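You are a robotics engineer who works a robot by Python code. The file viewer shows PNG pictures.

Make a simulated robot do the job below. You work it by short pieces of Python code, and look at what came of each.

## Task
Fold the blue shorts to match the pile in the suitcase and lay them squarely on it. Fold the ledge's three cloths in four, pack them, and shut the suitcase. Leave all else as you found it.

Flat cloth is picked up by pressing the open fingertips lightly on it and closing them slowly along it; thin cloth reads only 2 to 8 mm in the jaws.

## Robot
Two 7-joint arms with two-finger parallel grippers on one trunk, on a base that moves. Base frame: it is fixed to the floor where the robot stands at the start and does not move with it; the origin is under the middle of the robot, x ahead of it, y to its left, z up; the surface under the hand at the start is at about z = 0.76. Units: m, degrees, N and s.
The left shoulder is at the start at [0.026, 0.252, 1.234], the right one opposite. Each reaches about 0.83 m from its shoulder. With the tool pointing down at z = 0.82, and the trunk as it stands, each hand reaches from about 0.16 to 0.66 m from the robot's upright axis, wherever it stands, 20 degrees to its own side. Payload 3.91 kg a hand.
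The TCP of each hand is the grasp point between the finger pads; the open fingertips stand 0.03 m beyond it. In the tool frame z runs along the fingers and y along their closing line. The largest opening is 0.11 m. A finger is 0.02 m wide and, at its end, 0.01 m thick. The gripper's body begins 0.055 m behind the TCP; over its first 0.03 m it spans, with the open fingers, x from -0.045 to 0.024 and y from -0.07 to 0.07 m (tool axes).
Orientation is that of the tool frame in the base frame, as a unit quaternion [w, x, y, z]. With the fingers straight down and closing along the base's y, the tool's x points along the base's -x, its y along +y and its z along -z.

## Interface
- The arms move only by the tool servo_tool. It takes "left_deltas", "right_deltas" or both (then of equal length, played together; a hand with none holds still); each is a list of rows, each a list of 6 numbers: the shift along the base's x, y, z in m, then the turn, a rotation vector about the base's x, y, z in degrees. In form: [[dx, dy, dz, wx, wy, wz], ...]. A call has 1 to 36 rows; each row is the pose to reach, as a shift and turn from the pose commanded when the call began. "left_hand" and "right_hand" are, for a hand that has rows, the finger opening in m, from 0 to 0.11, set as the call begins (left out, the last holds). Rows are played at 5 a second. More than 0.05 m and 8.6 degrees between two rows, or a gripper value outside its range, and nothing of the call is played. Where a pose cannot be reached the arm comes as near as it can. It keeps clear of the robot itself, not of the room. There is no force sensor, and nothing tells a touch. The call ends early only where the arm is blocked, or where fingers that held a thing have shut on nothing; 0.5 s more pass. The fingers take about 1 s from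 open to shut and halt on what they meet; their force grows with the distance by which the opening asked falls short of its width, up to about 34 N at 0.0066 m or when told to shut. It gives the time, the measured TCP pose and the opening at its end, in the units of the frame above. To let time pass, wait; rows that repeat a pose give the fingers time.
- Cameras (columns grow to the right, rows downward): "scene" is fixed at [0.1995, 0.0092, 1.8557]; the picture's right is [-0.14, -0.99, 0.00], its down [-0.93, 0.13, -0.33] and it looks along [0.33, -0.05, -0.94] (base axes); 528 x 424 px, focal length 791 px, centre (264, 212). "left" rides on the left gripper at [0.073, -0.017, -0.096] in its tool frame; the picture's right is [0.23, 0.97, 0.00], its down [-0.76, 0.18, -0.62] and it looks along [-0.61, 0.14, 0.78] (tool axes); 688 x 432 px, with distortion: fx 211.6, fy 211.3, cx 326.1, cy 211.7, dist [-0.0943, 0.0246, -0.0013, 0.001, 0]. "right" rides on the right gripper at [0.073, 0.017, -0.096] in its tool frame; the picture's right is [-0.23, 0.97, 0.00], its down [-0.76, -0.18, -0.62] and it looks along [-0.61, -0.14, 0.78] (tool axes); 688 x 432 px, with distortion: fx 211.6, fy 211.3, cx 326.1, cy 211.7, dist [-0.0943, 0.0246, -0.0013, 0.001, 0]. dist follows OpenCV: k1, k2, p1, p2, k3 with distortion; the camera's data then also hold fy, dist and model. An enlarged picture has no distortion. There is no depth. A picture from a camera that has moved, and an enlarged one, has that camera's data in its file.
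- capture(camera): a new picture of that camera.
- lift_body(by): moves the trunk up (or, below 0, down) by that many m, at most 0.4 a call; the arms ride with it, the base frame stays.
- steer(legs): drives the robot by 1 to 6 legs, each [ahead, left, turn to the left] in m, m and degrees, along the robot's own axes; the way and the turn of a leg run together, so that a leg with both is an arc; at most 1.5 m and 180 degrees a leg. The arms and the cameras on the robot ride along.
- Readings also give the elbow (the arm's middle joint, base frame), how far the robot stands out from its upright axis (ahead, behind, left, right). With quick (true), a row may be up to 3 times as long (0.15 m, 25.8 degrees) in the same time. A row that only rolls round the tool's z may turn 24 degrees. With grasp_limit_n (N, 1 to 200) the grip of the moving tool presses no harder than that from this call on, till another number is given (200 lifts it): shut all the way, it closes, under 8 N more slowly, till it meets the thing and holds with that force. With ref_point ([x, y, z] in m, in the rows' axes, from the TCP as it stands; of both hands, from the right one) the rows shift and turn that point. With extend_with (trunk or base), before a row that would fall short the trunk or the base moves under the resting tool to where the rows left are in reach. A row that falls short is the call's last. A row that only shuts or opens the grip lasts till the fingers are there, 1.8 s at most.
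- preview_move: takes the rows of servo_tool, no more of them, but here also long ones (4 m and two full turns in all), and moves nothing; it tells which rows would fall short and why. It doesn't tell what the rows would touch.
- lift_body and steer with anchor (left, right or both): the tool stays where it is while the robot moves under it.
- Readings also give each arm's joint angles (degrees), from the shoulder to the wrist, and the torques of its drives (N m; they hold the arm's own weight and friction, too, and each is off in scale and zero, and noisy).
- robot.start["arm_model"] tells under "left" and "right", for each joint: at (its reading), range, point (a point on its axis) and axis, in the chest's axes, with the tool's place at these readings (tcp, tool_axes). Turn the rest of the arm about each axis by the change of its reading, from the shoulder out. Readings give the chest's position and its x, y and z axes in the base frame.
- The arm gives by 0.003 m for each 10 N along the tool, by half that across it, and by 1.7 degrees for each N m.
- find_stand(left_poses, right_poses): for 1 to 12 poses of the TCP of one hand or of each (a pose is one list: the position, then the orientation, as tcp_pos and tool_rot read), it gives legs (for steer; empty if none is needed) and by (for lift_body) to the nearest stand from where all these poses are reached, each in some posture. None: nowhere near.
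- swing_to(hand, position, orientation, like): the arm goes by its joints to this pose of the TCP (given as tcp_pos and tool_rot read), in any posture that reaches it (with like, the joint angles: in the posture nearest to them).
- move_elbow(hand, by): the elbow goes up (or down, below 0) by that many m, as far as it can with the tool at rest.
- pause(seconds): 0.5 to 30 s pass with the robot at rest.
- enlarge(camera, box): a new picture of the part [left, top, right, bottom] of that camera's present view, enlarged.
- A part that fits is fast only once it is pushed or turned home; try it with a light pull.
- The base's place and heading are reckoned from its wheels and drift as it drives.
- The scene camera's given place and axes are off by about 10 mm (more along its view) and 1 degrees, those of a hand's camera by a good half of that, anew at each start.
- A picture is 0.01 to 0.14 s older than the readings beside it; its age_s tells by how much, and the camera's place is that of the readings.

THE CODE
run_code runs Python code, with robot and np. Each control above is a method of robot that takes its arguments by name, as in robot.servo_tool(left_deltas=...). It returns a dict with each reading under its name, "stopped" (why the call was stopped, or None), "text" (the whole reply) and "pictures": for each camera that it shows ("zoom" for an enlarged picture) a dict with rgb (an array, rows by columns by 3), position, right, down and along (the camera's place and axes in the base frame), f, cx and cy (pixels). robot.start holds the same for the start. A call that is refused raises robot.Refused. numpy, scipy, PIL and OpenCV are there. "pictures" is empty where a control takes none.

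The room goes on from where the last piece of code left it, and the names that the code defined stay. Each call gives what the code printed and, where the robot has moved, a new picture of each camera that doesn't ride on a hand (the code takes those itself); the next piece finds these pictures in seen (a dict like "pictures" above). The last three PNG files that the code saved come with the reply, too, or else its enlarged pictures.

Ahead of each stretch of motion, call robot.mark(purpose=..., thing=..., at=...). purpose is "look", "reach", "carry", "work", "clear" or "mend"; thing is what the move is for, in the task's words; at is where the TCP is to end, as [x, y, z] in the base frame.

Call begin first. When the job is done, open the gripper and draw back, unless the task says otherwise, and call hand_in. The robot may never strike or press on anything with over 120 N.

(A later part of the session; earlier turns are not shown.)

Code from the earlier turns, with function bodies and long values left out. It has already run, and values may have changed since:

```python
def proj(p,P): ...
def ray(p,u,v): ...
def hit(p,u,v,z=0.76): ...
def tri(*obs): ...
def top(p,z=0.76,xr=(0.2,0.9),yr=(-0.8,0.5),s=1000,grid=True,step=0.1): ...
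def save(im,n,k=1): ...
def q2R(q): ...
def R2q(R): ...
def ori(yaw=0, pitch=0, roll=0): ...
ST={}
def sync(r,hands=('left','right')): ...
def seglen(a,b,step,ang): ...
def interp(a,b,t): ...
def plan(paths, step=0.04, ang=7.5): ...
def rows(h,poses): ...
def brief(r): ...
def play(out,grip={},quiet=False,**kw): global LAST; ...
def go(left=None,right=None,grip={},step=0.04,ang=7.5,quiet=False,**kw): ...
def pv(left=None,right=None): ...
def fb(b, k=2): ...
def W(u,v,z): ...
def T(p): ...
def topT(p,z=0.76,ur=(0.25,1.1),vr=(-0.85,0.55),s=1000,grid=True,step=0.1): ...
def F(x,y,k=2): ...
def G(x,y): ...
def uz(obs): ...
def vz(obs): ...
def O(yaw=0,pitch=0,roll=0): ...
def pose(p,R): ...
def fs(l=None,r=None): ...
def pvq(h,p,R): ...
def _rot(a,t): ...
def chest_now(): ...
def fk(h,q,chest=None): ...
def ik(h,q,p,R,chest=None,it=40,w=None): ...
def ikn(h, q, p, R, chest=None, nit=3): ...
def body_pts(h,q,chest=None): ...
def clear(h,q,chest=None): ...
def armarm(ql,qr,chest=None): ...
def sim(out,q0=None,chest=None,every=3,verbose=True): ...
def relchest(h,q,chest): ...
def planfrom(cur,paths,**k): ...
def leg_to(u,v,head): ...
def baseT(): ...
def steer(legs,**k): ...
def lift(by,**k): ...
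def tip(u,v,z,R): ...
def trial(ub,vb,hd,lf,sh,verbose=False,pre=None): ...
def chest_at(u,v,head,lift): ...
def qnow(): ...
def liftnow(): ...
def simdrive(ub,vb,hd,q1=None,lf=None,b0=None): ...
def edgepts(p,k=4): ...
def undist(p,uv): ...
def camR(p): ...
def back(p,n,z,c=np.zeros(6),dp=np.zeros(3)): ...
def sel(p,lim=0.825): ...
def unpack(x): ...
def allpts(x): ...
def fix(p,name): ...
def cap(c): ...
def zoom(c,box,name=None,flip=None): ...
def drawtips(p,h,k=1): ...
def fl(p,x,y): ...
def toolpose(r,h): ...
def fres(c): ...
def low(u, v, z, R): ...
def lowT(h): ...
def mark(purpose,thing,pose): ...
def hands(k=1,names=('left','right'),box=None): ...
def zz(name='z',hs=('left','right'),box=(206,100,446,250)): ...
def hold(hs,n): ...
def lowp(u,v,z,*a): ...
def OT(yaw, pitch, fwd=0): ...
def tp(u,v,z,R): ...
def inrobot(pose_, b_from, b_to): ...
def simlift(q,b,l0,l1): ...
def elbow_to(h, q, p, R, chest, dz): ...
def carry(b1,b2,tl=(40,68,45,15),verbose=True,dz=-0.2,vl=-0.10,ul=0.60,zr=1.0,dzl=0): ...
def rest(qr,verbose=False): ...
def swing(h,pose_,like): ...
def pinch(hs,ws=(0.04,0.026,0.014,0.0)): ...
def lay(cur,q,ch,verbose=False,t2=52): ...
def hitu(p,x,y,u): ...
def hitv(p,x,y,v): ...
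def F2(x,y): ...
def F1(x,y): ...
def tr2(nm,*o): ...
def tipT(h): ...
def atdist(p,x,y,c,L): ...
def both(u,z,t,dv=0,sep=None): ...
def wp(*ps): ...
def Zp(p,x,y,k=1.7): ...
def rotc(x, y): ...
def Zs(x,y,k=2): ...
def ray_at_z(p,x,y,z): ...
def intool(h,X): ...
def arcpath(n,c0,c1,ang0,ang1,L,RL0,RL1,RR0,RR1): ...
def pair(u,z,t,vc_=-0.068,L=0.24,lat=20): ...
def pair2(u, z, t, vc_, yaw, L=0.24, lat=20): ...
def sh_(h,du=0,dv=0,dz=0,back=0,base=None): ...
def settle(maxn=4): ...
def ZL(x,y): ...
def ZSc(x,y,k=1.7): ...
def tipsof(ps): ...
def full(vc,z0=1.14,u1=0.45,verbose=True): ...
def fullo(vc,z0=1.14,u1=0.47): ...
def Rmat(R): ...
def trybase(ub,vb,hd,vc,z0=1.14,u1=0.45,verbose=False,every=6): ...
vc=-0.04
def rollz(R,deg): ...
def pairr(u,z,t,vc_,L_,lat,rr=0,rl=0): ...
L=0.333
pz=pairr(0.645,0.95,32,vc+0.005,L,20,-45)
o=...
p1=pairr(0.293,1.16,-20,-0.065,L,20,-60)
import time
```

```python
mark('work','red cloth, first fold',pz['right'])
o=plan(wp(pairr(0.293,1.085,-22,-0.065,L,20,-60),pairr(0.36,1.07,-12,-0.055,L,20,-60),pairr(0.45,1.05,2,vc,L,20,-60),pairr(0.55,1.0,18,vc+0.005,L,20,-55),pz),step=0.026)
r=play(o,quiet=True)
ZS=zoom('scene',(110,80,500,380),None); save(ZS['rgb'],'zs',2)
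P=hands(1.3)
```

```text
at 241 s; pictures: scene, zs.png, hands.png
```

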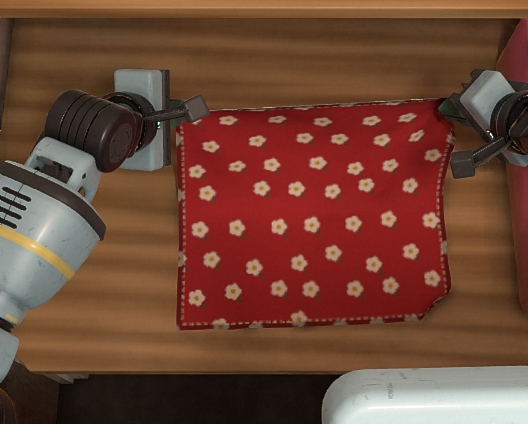

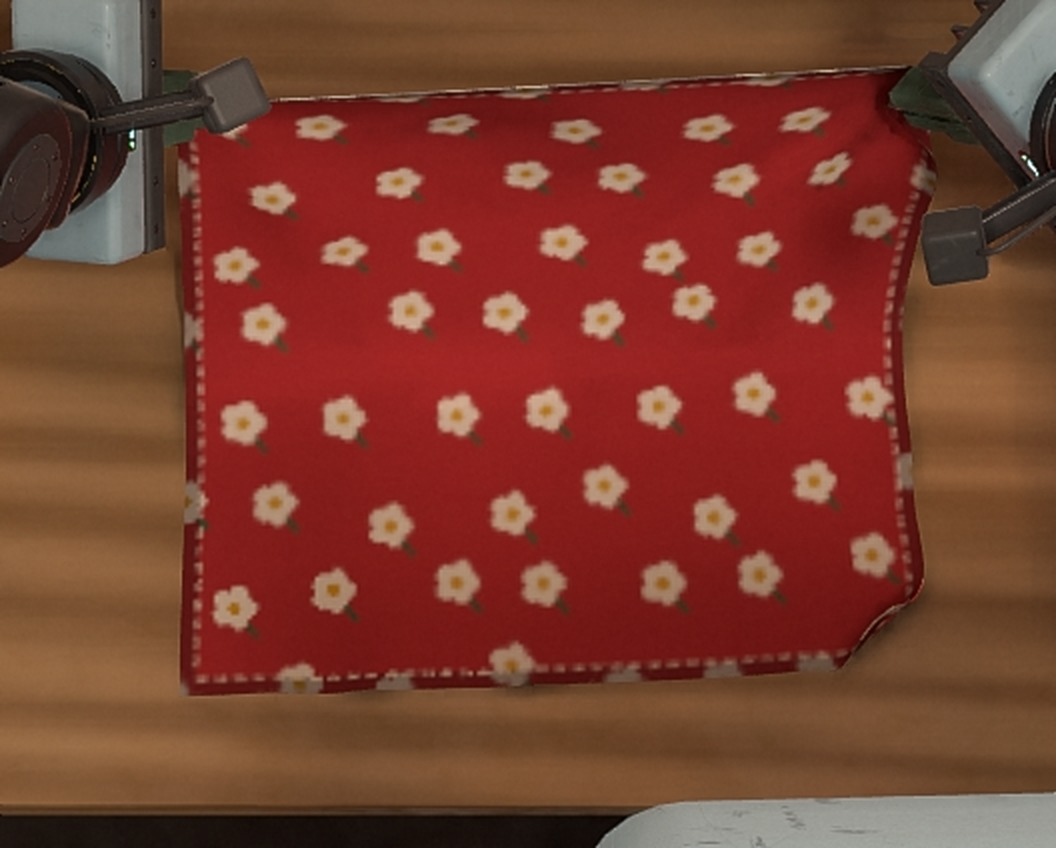

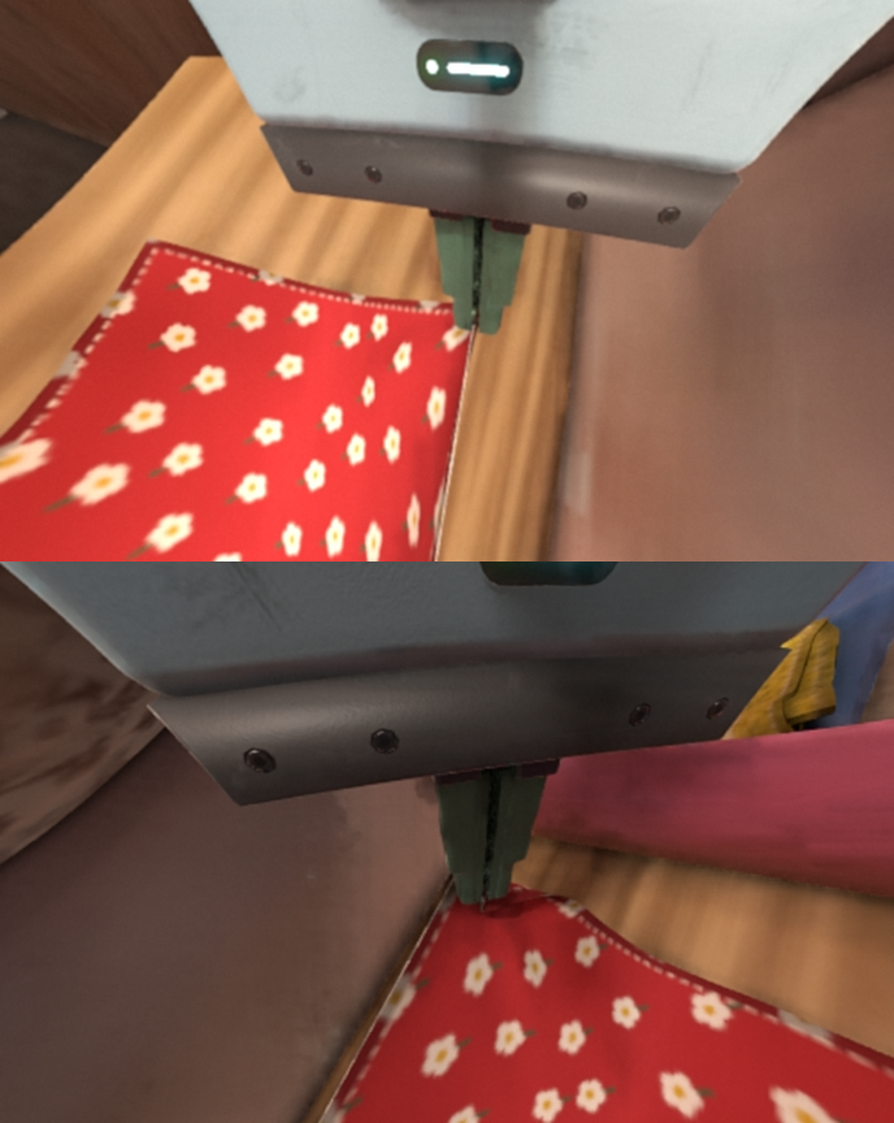

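```python
for px in ((181,695),(500,686),(840,668),(922,598),(928,664),(185,420),(903,420)):
    print(px,np.round(T(hit(ZS,*Zs(*px,2),0.76)),3))
print(np.round(T(hit(P['left'],*F(152,239,1.3),0.76)),3))
Z2=zoom('scene',(390,260,490,340),None); save(Z2['rgb'],'z2',1.5)
ZR_=zoom('right',(260,110,380,200),None); save(ZR_['rgb'][::-1,::-1],'zr',1.5)
ZL_=zoom('left',(270,110,390,220),None); save(ZL_['rgb'][::-1,::-1],'zl',1.5)
```

```text
(181, 695) [0.397 0.151 0.76 ]
(500, 686) [ 0.402 -0.014  0.76 ]
(840, 668) [ 0.412 -0.19   0.76 ]
(922, 598) [ 0.449 -0.236  0.76 ]
(928, 664) [ 0.414 -0.236  0.76 ]
(185, 420) [0.546 0.154 0.76 ]
(903, 420) [ 0.547 -0.233  0.76 ]
[0.4  0.15 0.76]
at 241 s; pictures: z2.png, zr.png, zl.png
```

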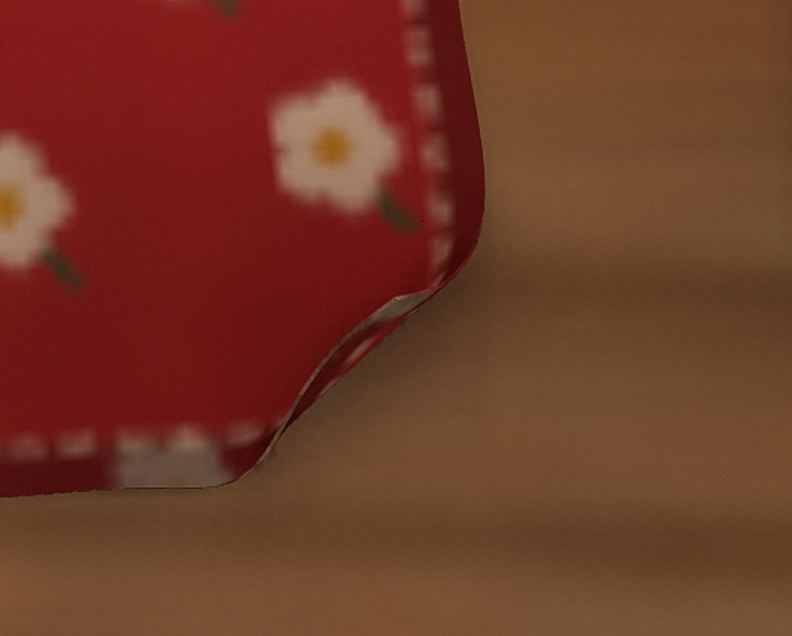

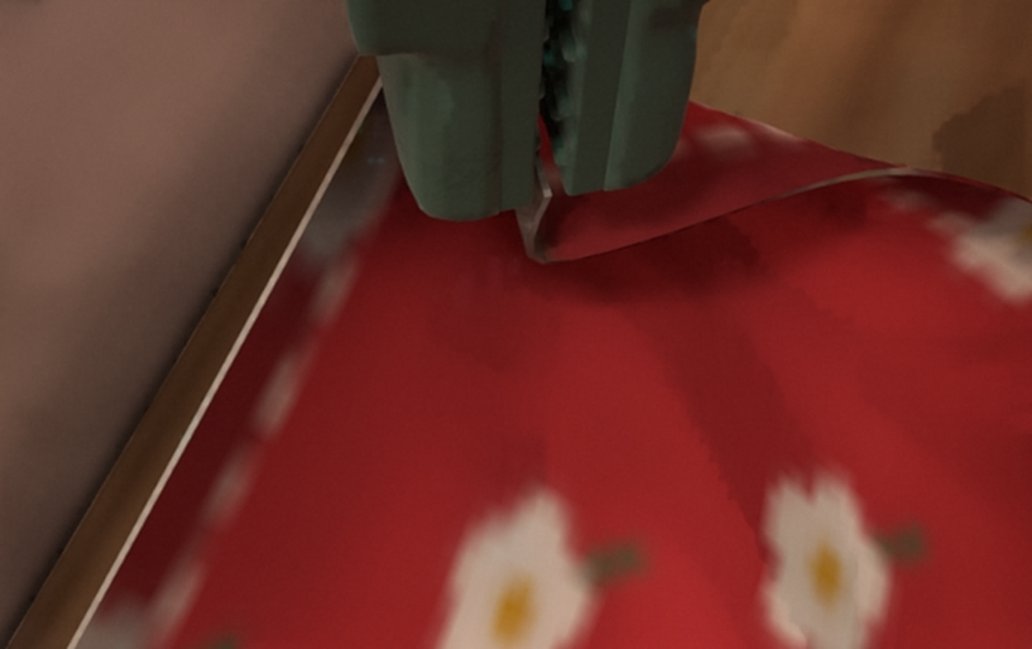

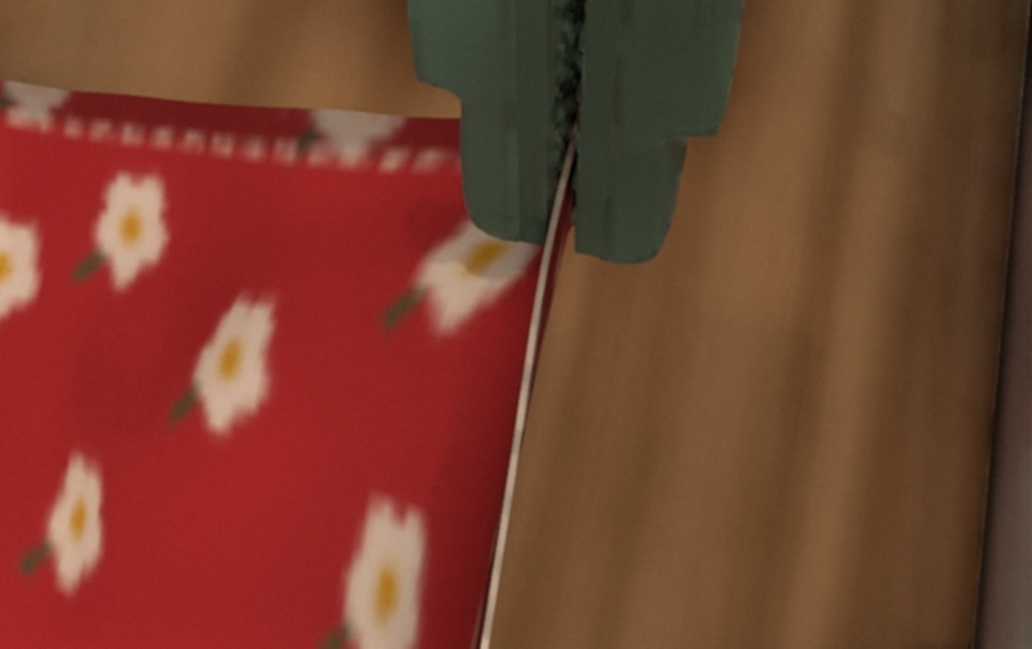

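```python
def PR(u,v,z,t,lat,rr): return tp(u,v,z,rollz(pair(u,z,t,0,0.3,lat)['right'][1],rr))
def PL(u,v,z,t,lat,rl=0): return tp(u,v,z,rollz(pair(u,z,t,0,0.3,lat)['left'][1],rl))
w1={'left':PL(0.598,0.133,0.932,25,20),'right':PR(0.608,-0.207,0.932,25,5,-150)}
w2={'left':PL(0.505,0.135,0.856,35,20),'right':PR(0.52,-0.211,0.856,35,0,-150)}
w3={'left':PL(0.415,0.136,0.779,45,20),'right':PR(0.43,-0.214,0.779,45,0,-150)}
o=plan(wp(w1,w2,w3),step=0.03)
res=sim(o,every=2)
```

```text
0 | l tcp[0.63 0.14 0.97] el[0.24 0.31 1.14] j[ 79  46 -67  75  79 -53 108] e=0.000 (0.047, 'ledge', 'body') | r tcp[ 0.63 -0.21  0.97] el[ 0.32 -0.5   1.14] j[ 86  21 -79  73  61 -55  87] e=0.000 (0.048, 'ledge', 'body') 0.254
 2 | l tcp[0.62 0.14 0.97] el[0.24 0.32 1.14] j[ 78  46 -67  76  79 -54 108] e=0.000 (0.051, 'ledge', 'body') | r tcp[ 0.62 -0.21  0.97] el[ 0.33 -0.5   1.15] j[ 88  20 -82  73  64 -56  73] e=0.000 (0.057, 'ledge', 'body') 0.255
 4 | l tcp[0.61 0.14 0.97] el[0.24 0.32 1.14] j[ 78  47 -68  77  79 -55 109] e=0.000 (0.056, 'ledge', 'body') | r tcp[ 0.62 -0.21  0.97] el[ 0.33 -0.49  1.16] j[ 90  20 -85  72  66 -58  59] e=0.000 (0.068, 'ledge', 'body') 0.247
 6 | l tcp[0.61 0.14 0.97] el[0.24 0.32 1.14] j[ 78  47 -68  78  80 -55 110] e=0.000 (0.061, 'ledge', 'body') | r tcp[ 0.61 -0.21  0.97] el[ 0.33 -0.49  1.17] j[ 91  19 -87  72  67 -59  46] e=0.000 (0.074, 'ledge', 'neck') 0.241
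 8 | l tcp[0.6  0.14 0.96] el[0.23 0.32 1.14] j[ 78  48 -68  79  80 -56 110] e=0.000 (0.066, 'ledge', 'body') | r tcp[ 0.61 -0.21  0.96] el[ 0.33 -0.48  1.17] j[ 93  18 -90  73  67 -61  34] e=0.000 (0.071, 'ledge', 'body') 0.237
10 | l tcp[0.6  0.14 0.96] el[0.23 0.33 1.14] j[ 77  49 -68  80  80 -57 111] e=0.000 (0.07, 'ledge', 'body') | r tcp[ 0.6  -0.21  0.96] el[ 0.34 -0.48  1.18] j[ 95  17 -93  73  67 -62  22] e=0.000 (0.067, 'ledge', 'body') 0.236
12 | l tcp[0.59 0.14 0.96] el[0.23 0.33 1.14] j[ 77  49 -68  81  80 -57 112] e=0.000 (0.075, 'ledge', 'body') | r tcp[ 0.6  -0.21  0.96] el[ 0.34 -0.47  1.19] j[ 96  17 -97  75  66 -63  11] e=0.000 (0.067, 'ledge', 'body') 0.239
14 | l tcp[0.57 0.14 0.94] el[0.21 0.34 1.13] j[ 74  53 -69  87  78 -53 115] e=0.000 (0.085, 'wallL', 'elbow') | r tcp[ 0.58 -0.21  0.94] el[ 0.34 -0.48  1.19] j[  96   18 -100   81   59  -63   13] e=0.000 (0.088, 'caseL', 'cam') 0.24
16 | l tcp[0.53 0.14 0.91] el[0.18 0.36 1.12] j[ 67  58 -70  97  70 -44 121] e=0.000 (0.065, 'wallL', 'elbow') | r tcp[ 0.54 -0.21  0.91] el[ 0.33 -0.49  1.17] j[  94   19 -104   90   48  -65   25] e=0.000 (0.061, 'caseL', 'cam') 0.239
18 | l tcp[0.49 0.15 0.88] el[0.14 0.38 1.12] j[ 60  63 -71 103  58 -36 129] e=0.000 (0.051, 'wallL', 'elbow') | r tcp[ 0.5  -0.21  0.88] el[ 0.33 -0.49  1.15] j[  90   19 -108   96   37  -69   36] e=0.000 (0.043, 'caseF', 'cam') 0.238
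20 | l tcp[0.45 0.15 0.85] el[0.12 0.39 1.11] j[ 50  65 -70 108  41 -28 140] e=0.000 (0.043, 'wallL', 'elbow') | r tcp[ 0.47 -0.21  0.85] el[ 0.32 -0.49  1.12] j[  86   19 -112  101   25  -73   45] e=0.000 (0.054, 'caseF', 'cam') 0.239
22 | l tcp[0.41 0.15 0.81] el[0.08 0.39 1.09] j[ 36  66 -63 110  20 -23 153] e=0.000 (0.042, 'wallL', 'elbow') | r tcp[ 0.43 -0.21  0.82] el[ 0.31 -0.49  1.1 ] j[  81   19 -116  104   14  -77   52] e=0.000 (0.069, 'table', 'body') 0.241
23 | l tcp[0.4  0.15 0.8 ] el[0.07 0.39 1.08] j[ 28  65 -58 110   9 -21 158] e=0.000 (0.04, 'table', 'body') | r tcp[ 0.41 -0.21  0.8 ] el[ 0.3  -0.49  1.08] j[  78   18 -118  104    9  -80   55] e=0.000 (0.051, 'table', 'body') 0.242
worst {'left': (0.04, 'table', 'body', 23), 'right': (0.043, 'caseF', 'cam', 18)} arms (0.236, 'cam', 'body', 9) ikerr 0.0001
at 241 s; pictures: none, as the robot has not moved
```

```python
mark('work','red cloth, first fold',w3['right'])
r=play(plan(wp(w1),step=0.03,ang=8.3),quiet=True)
ZS=zoom('scene',(110,80,500,380),None); save(ZS['rgb'],'zs',2)
P=hands(1.3)
print(ST['left_grip_width'],ST['right_grip_width'])
```

```text
0.0019 0.0015
at 245 s; pictures: scene, zs.png, hands.png
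```

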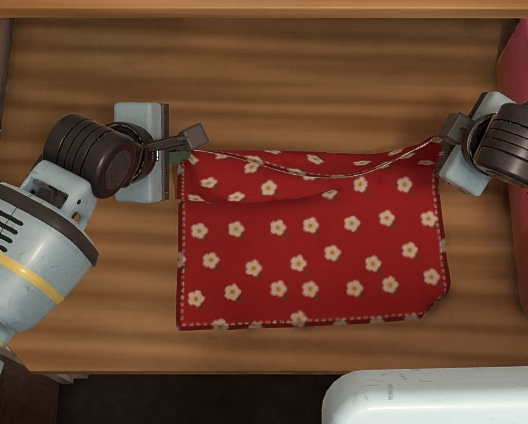

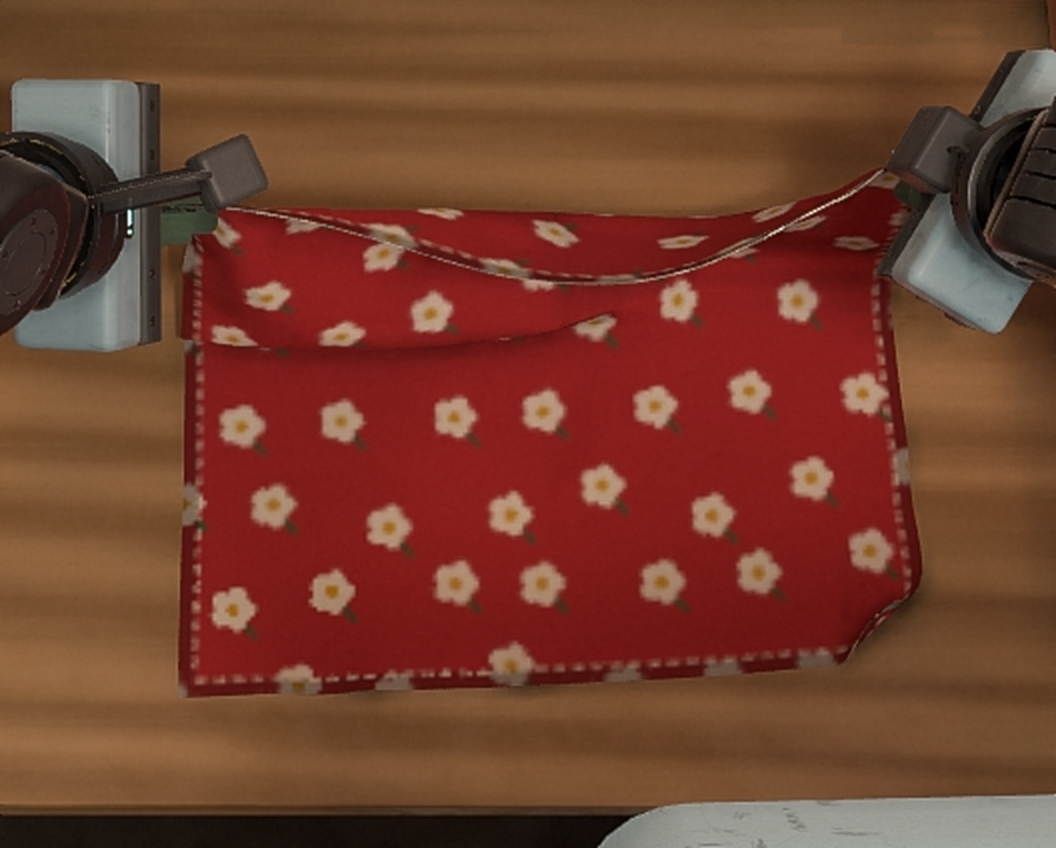

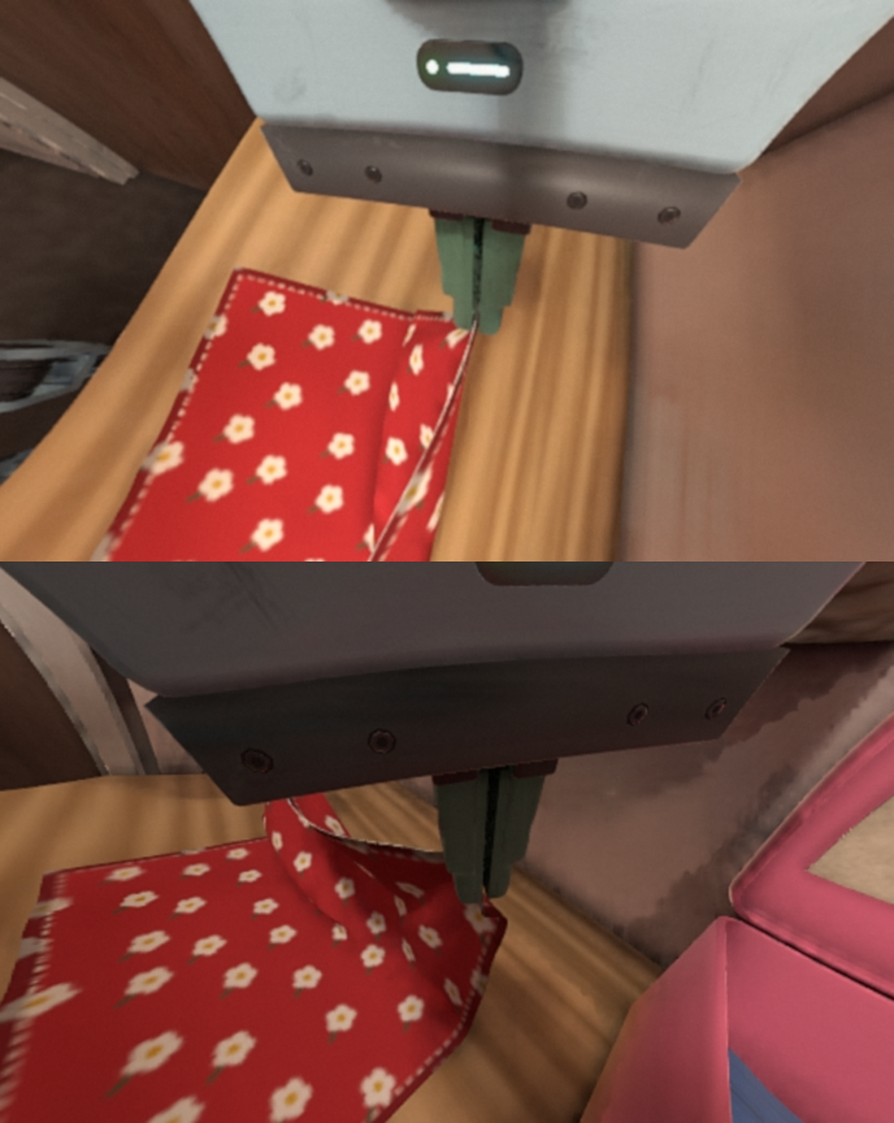

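```python
w1={'left':PL(0.578,0.137,0.953,28,20),'right':PR(0.592,-0.217,0.95,28,5,-150)}
w2={'left':PL(0.497,0.137,0.872,36,20),'right':PR(0.512,-0.217,0.87,36,0,-150)}
w3={'left':PL(0.43,0.137,0.797,44,20),'right':PR(0.445,-0.217,0.797,44,0,-150)}
o=plan(wp(w1,w2,w3),step=0.025)
res=sim(o,verbose=False)
r=play(o,quiet=True)
ZS=zoom('scene',(110,110,500,400),None); save(ZS['rgb'],'zs',2)
P=hands(1.3)
```

```text
worst {'left': (0.038, 'wallL', 'elbow', 9), 'right': (0.043, 'caseF', 'cam', 7)} arms (0.246, 'cam', 'body', 6) ikerr 0.0001
at 248 s; pictures: scene, zs.png, hands.png
```

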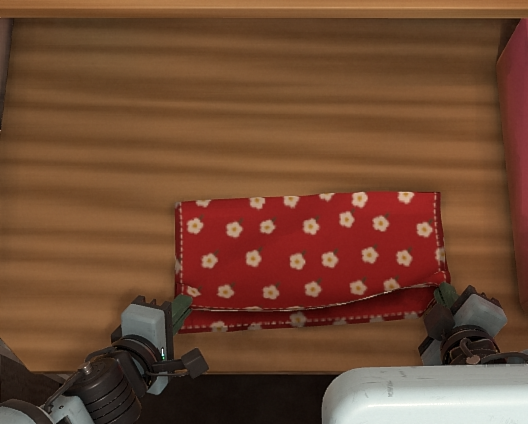

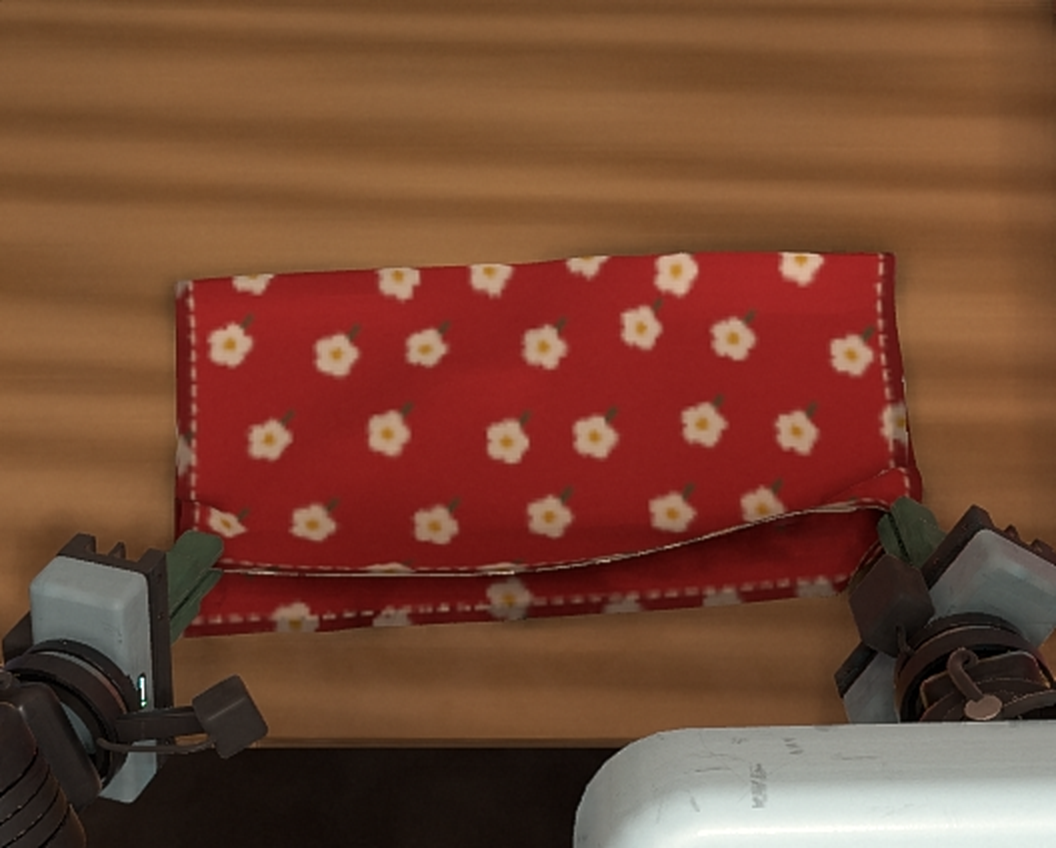

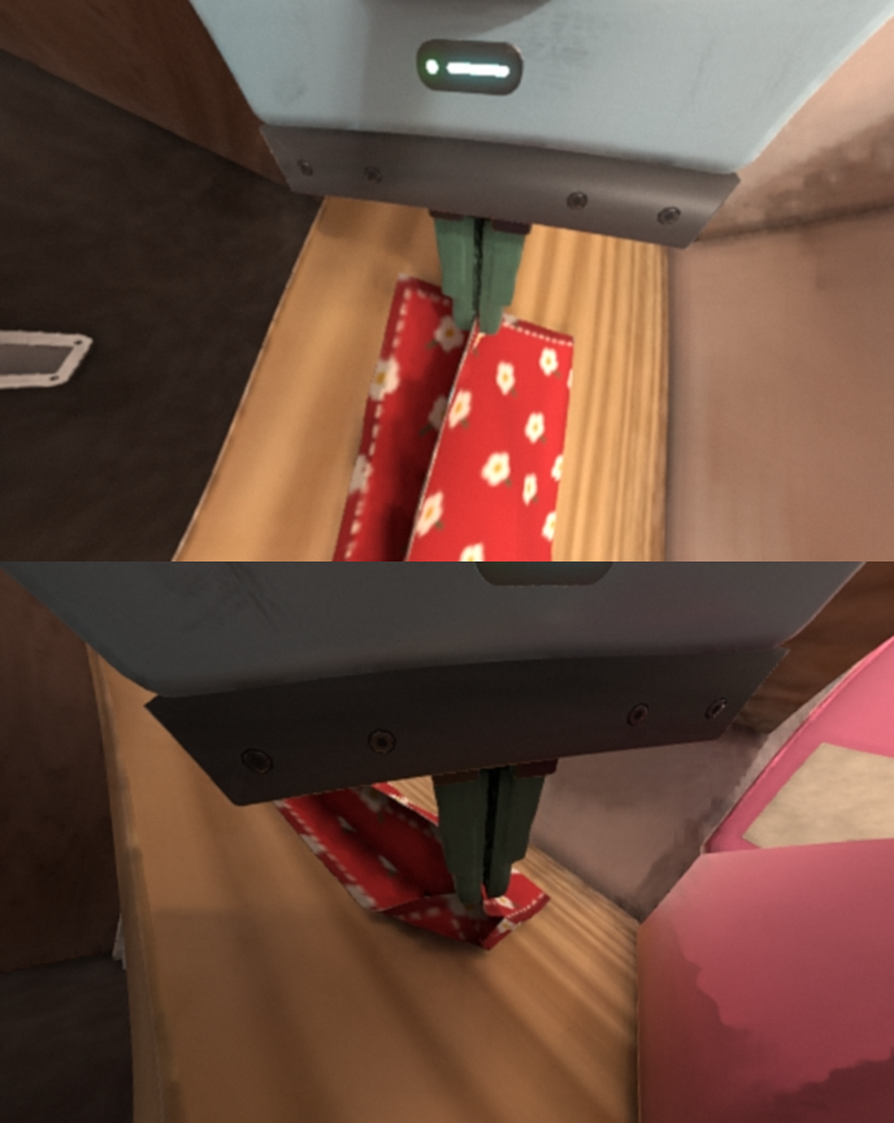

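```python
ZR_=zoom('right',(240,100,420,220),None); save(ZR_['rgb'][::-1,::-1],'zr',1.5)
Z2=zoom('scene',(380,250,480,330),None); save(Z2['rgb'],'z2',1.5)
for px in ((176,281),(893,253),(185,637),(500,620),(840,592)):
    print(px,np.round(T(hit(ZS,*Zs(*px,2),0.762)),3))
for px,z in (((225,570),0.797),((400,575),0.79),((550,572),0.785),((700,540),0.785),((850,505),0.795)):
    print(px,np.round(T(hit(ZS,*Zs(*px,2),z)),3))
```

```text
(176, 281) [0.586 0.16  0.762]
(893, 253) [ 0.603 -0.231  0.762]
(185, 637) [0.392 0.148 0.762]
(500, 620) [ 0.401 -0.014  0.762]
(840, 592) [ 0.416 -0.19   0.762]
(225, 570) [0.42  0.126 0.797]
(400, 575) [0.419 0.038 0.79 ]
(550, 572) [ 0.421 -0.038  0.785]
(700, 540) [ 0.438 -0.115  0.785]
(850, 505) [ 0.454 -0.191  0.795]
at 248 s; pictures: zr.png, z2.png
```

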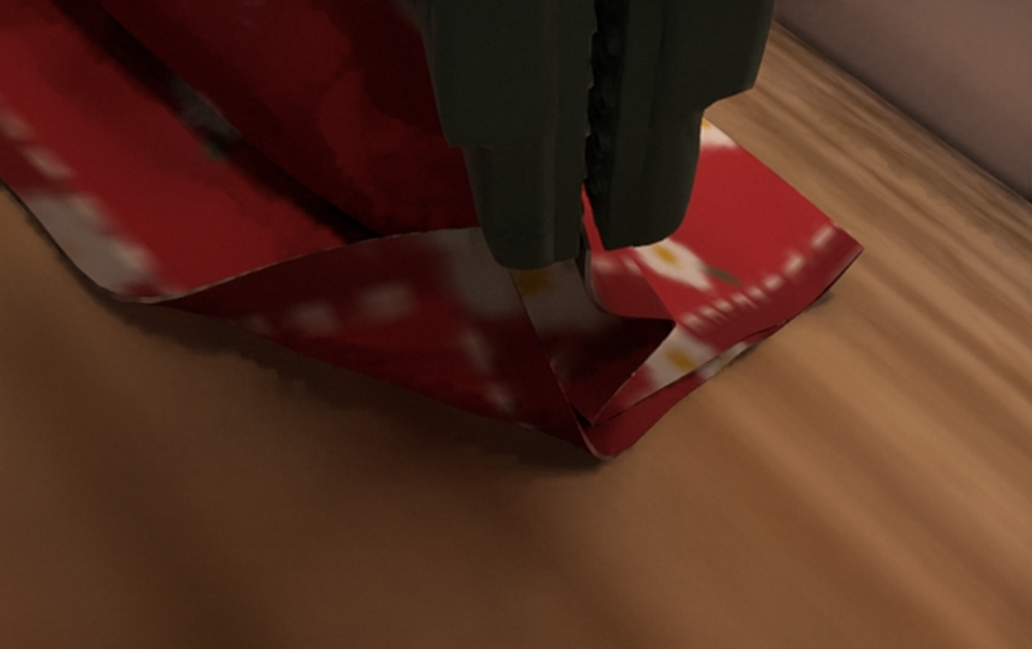

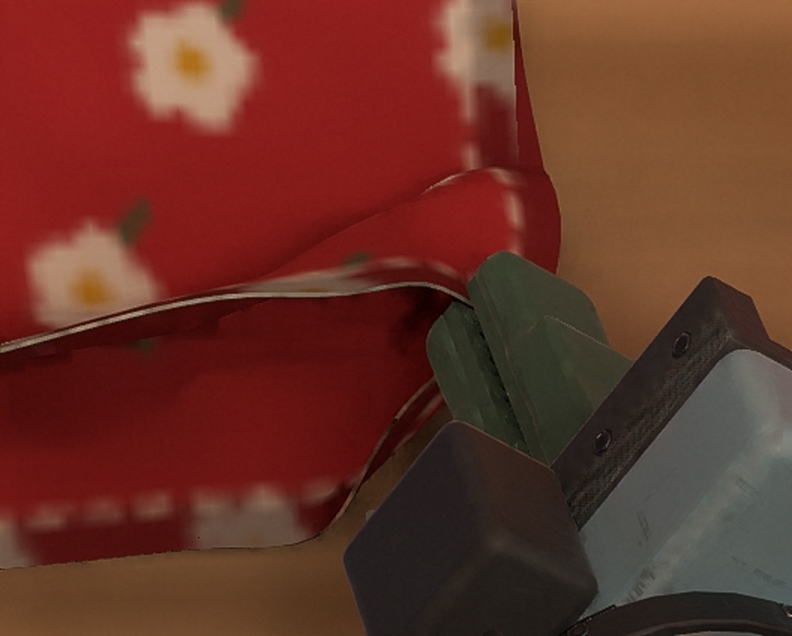

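```python
wa={'left':PL(0.424,0.136,0.789,45,20),'right':PR(0.455,-0.213,0.788,45,0,-150)}
wb={'left':PL(0.418,0.135,0.783,45,20),'right':PR(0.451,-0.213,0.778,45,0,-150)}
wc={'left':PL(0.408,0.134,0.777,45,20),'right':PR(0.425,-0.221,0.775,45,0,-150)}
o=plan(wp(wa,wb,wc),step=0.012)
res=sim(o,verbose=False)
r=play(o,quiet=True)
ZS=zoom('scene',(110,110,500,400),None); save(ZS['rgb'],'zs',2)
ZR_=zoom('right',(240,100,420,220),None); save(ZR_['rgb'][::-1,::-1],'zr',1.5)
ZL_=zoom('left',(250,100,430,240),None); save(ZL_['rgb'][::-1,::-1],'zl',1.5)
```

```text
worst {'left': (0.041, 'table', 'body', 5), 'right': (0.048, 'table', 'body', 3)} arms (0.242, 'cam', 'body', 1) ikerr 0.0002
at 250 s; pictures: scene, zs.png, zr.png, zl.png
```

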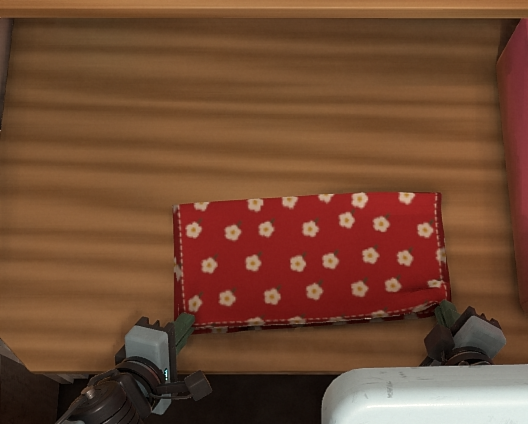

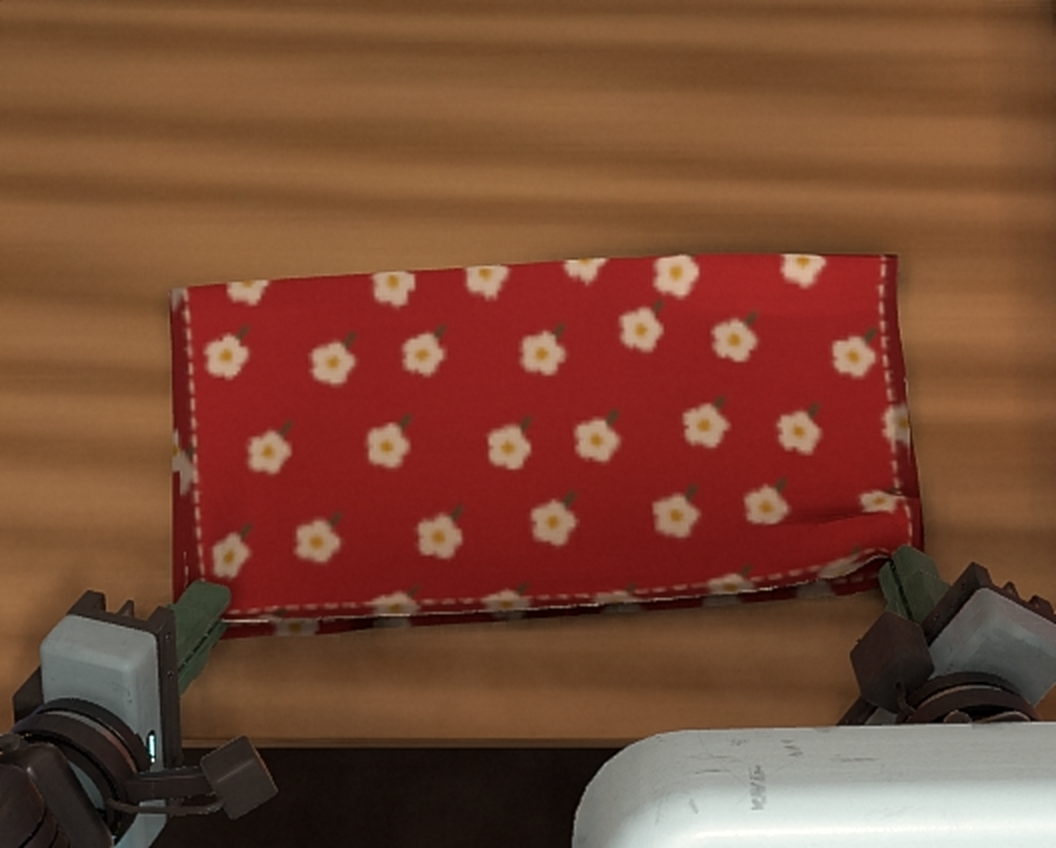

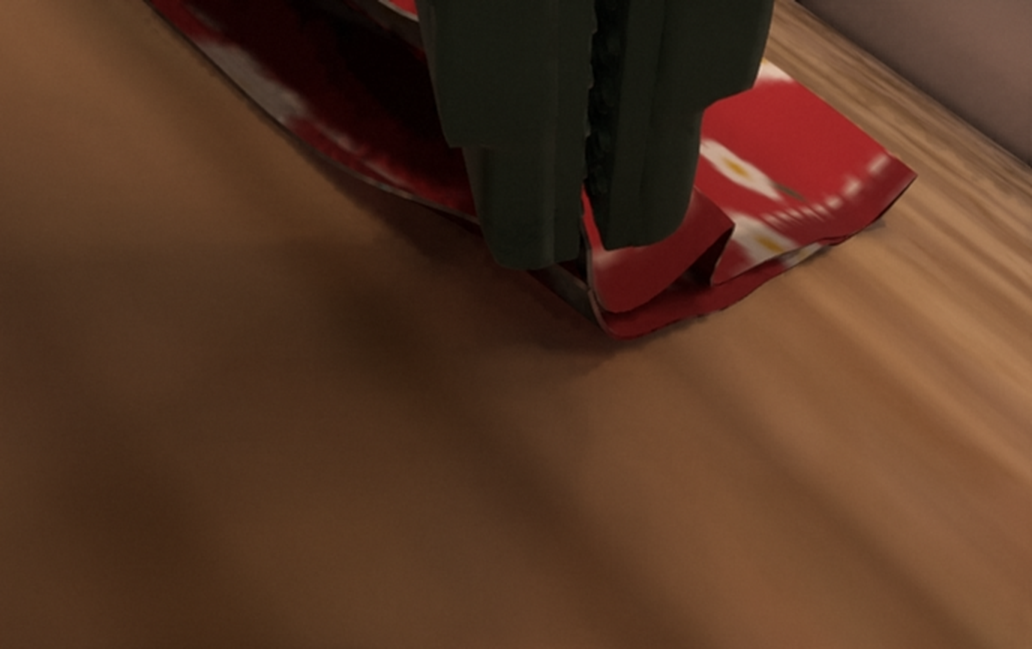

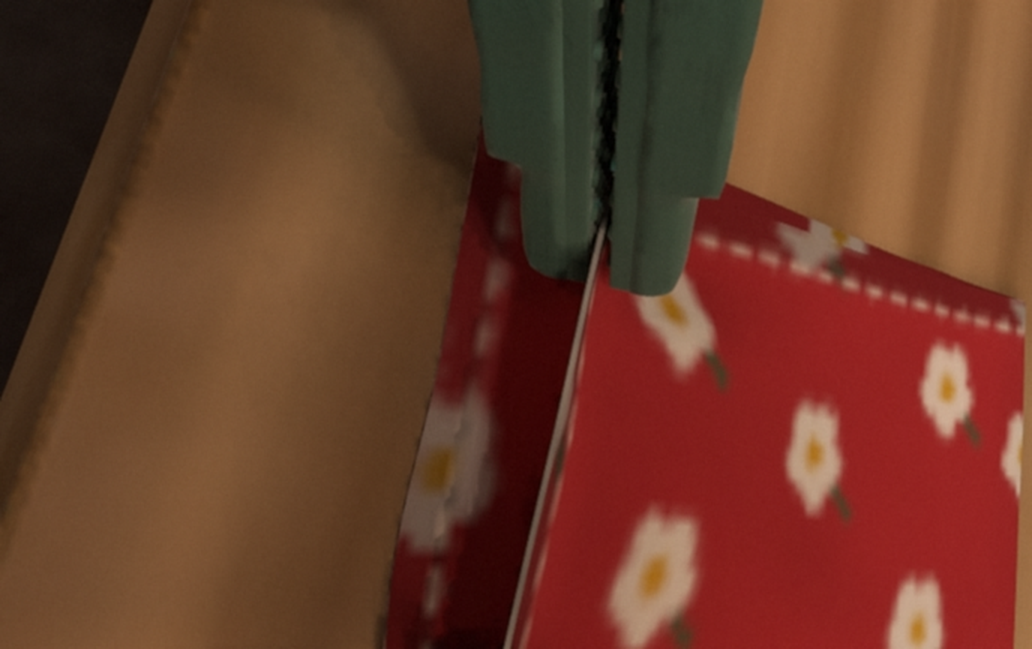

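```python
wd={'left':PL(0.405,0.135,0.776,45,20),'right':PR(0.412,-0.226,0.774,45,0,-150)}
r=play(plan(wp(wd),step=0.008),quiet=True)
mark('clear','red cloth',sh_('right',back=0.05))
r=go(left=[sh_('left',du=-0.001)],right=[sh_('right',du=-0.001)],grip={'left':0.016,'right':0.016},quiet=True)
print(ST['left_grip_width'],ST['right_grip_width'])
r=go(left=[sh_('left',du=-0.022,dv=0.008,dz=0.003),sh_('left',du=-0.045,dv=0.015,dz=0.035)],right=[sh_('right',du=-0.022,dv=-0.006,dz=0.003),sh_('right',du=-0.045,dv=-0.008,dz=0.035)],step=0.015,quiet=True)
ZS=zoom('scene',(110,110,500,400),None); save(ZS['rgb'],'zs',2)
P=hands(1.3)
```

```text
0.0158 0.0158
at 253 s; pictures: scene, zs.png, hands.png
```

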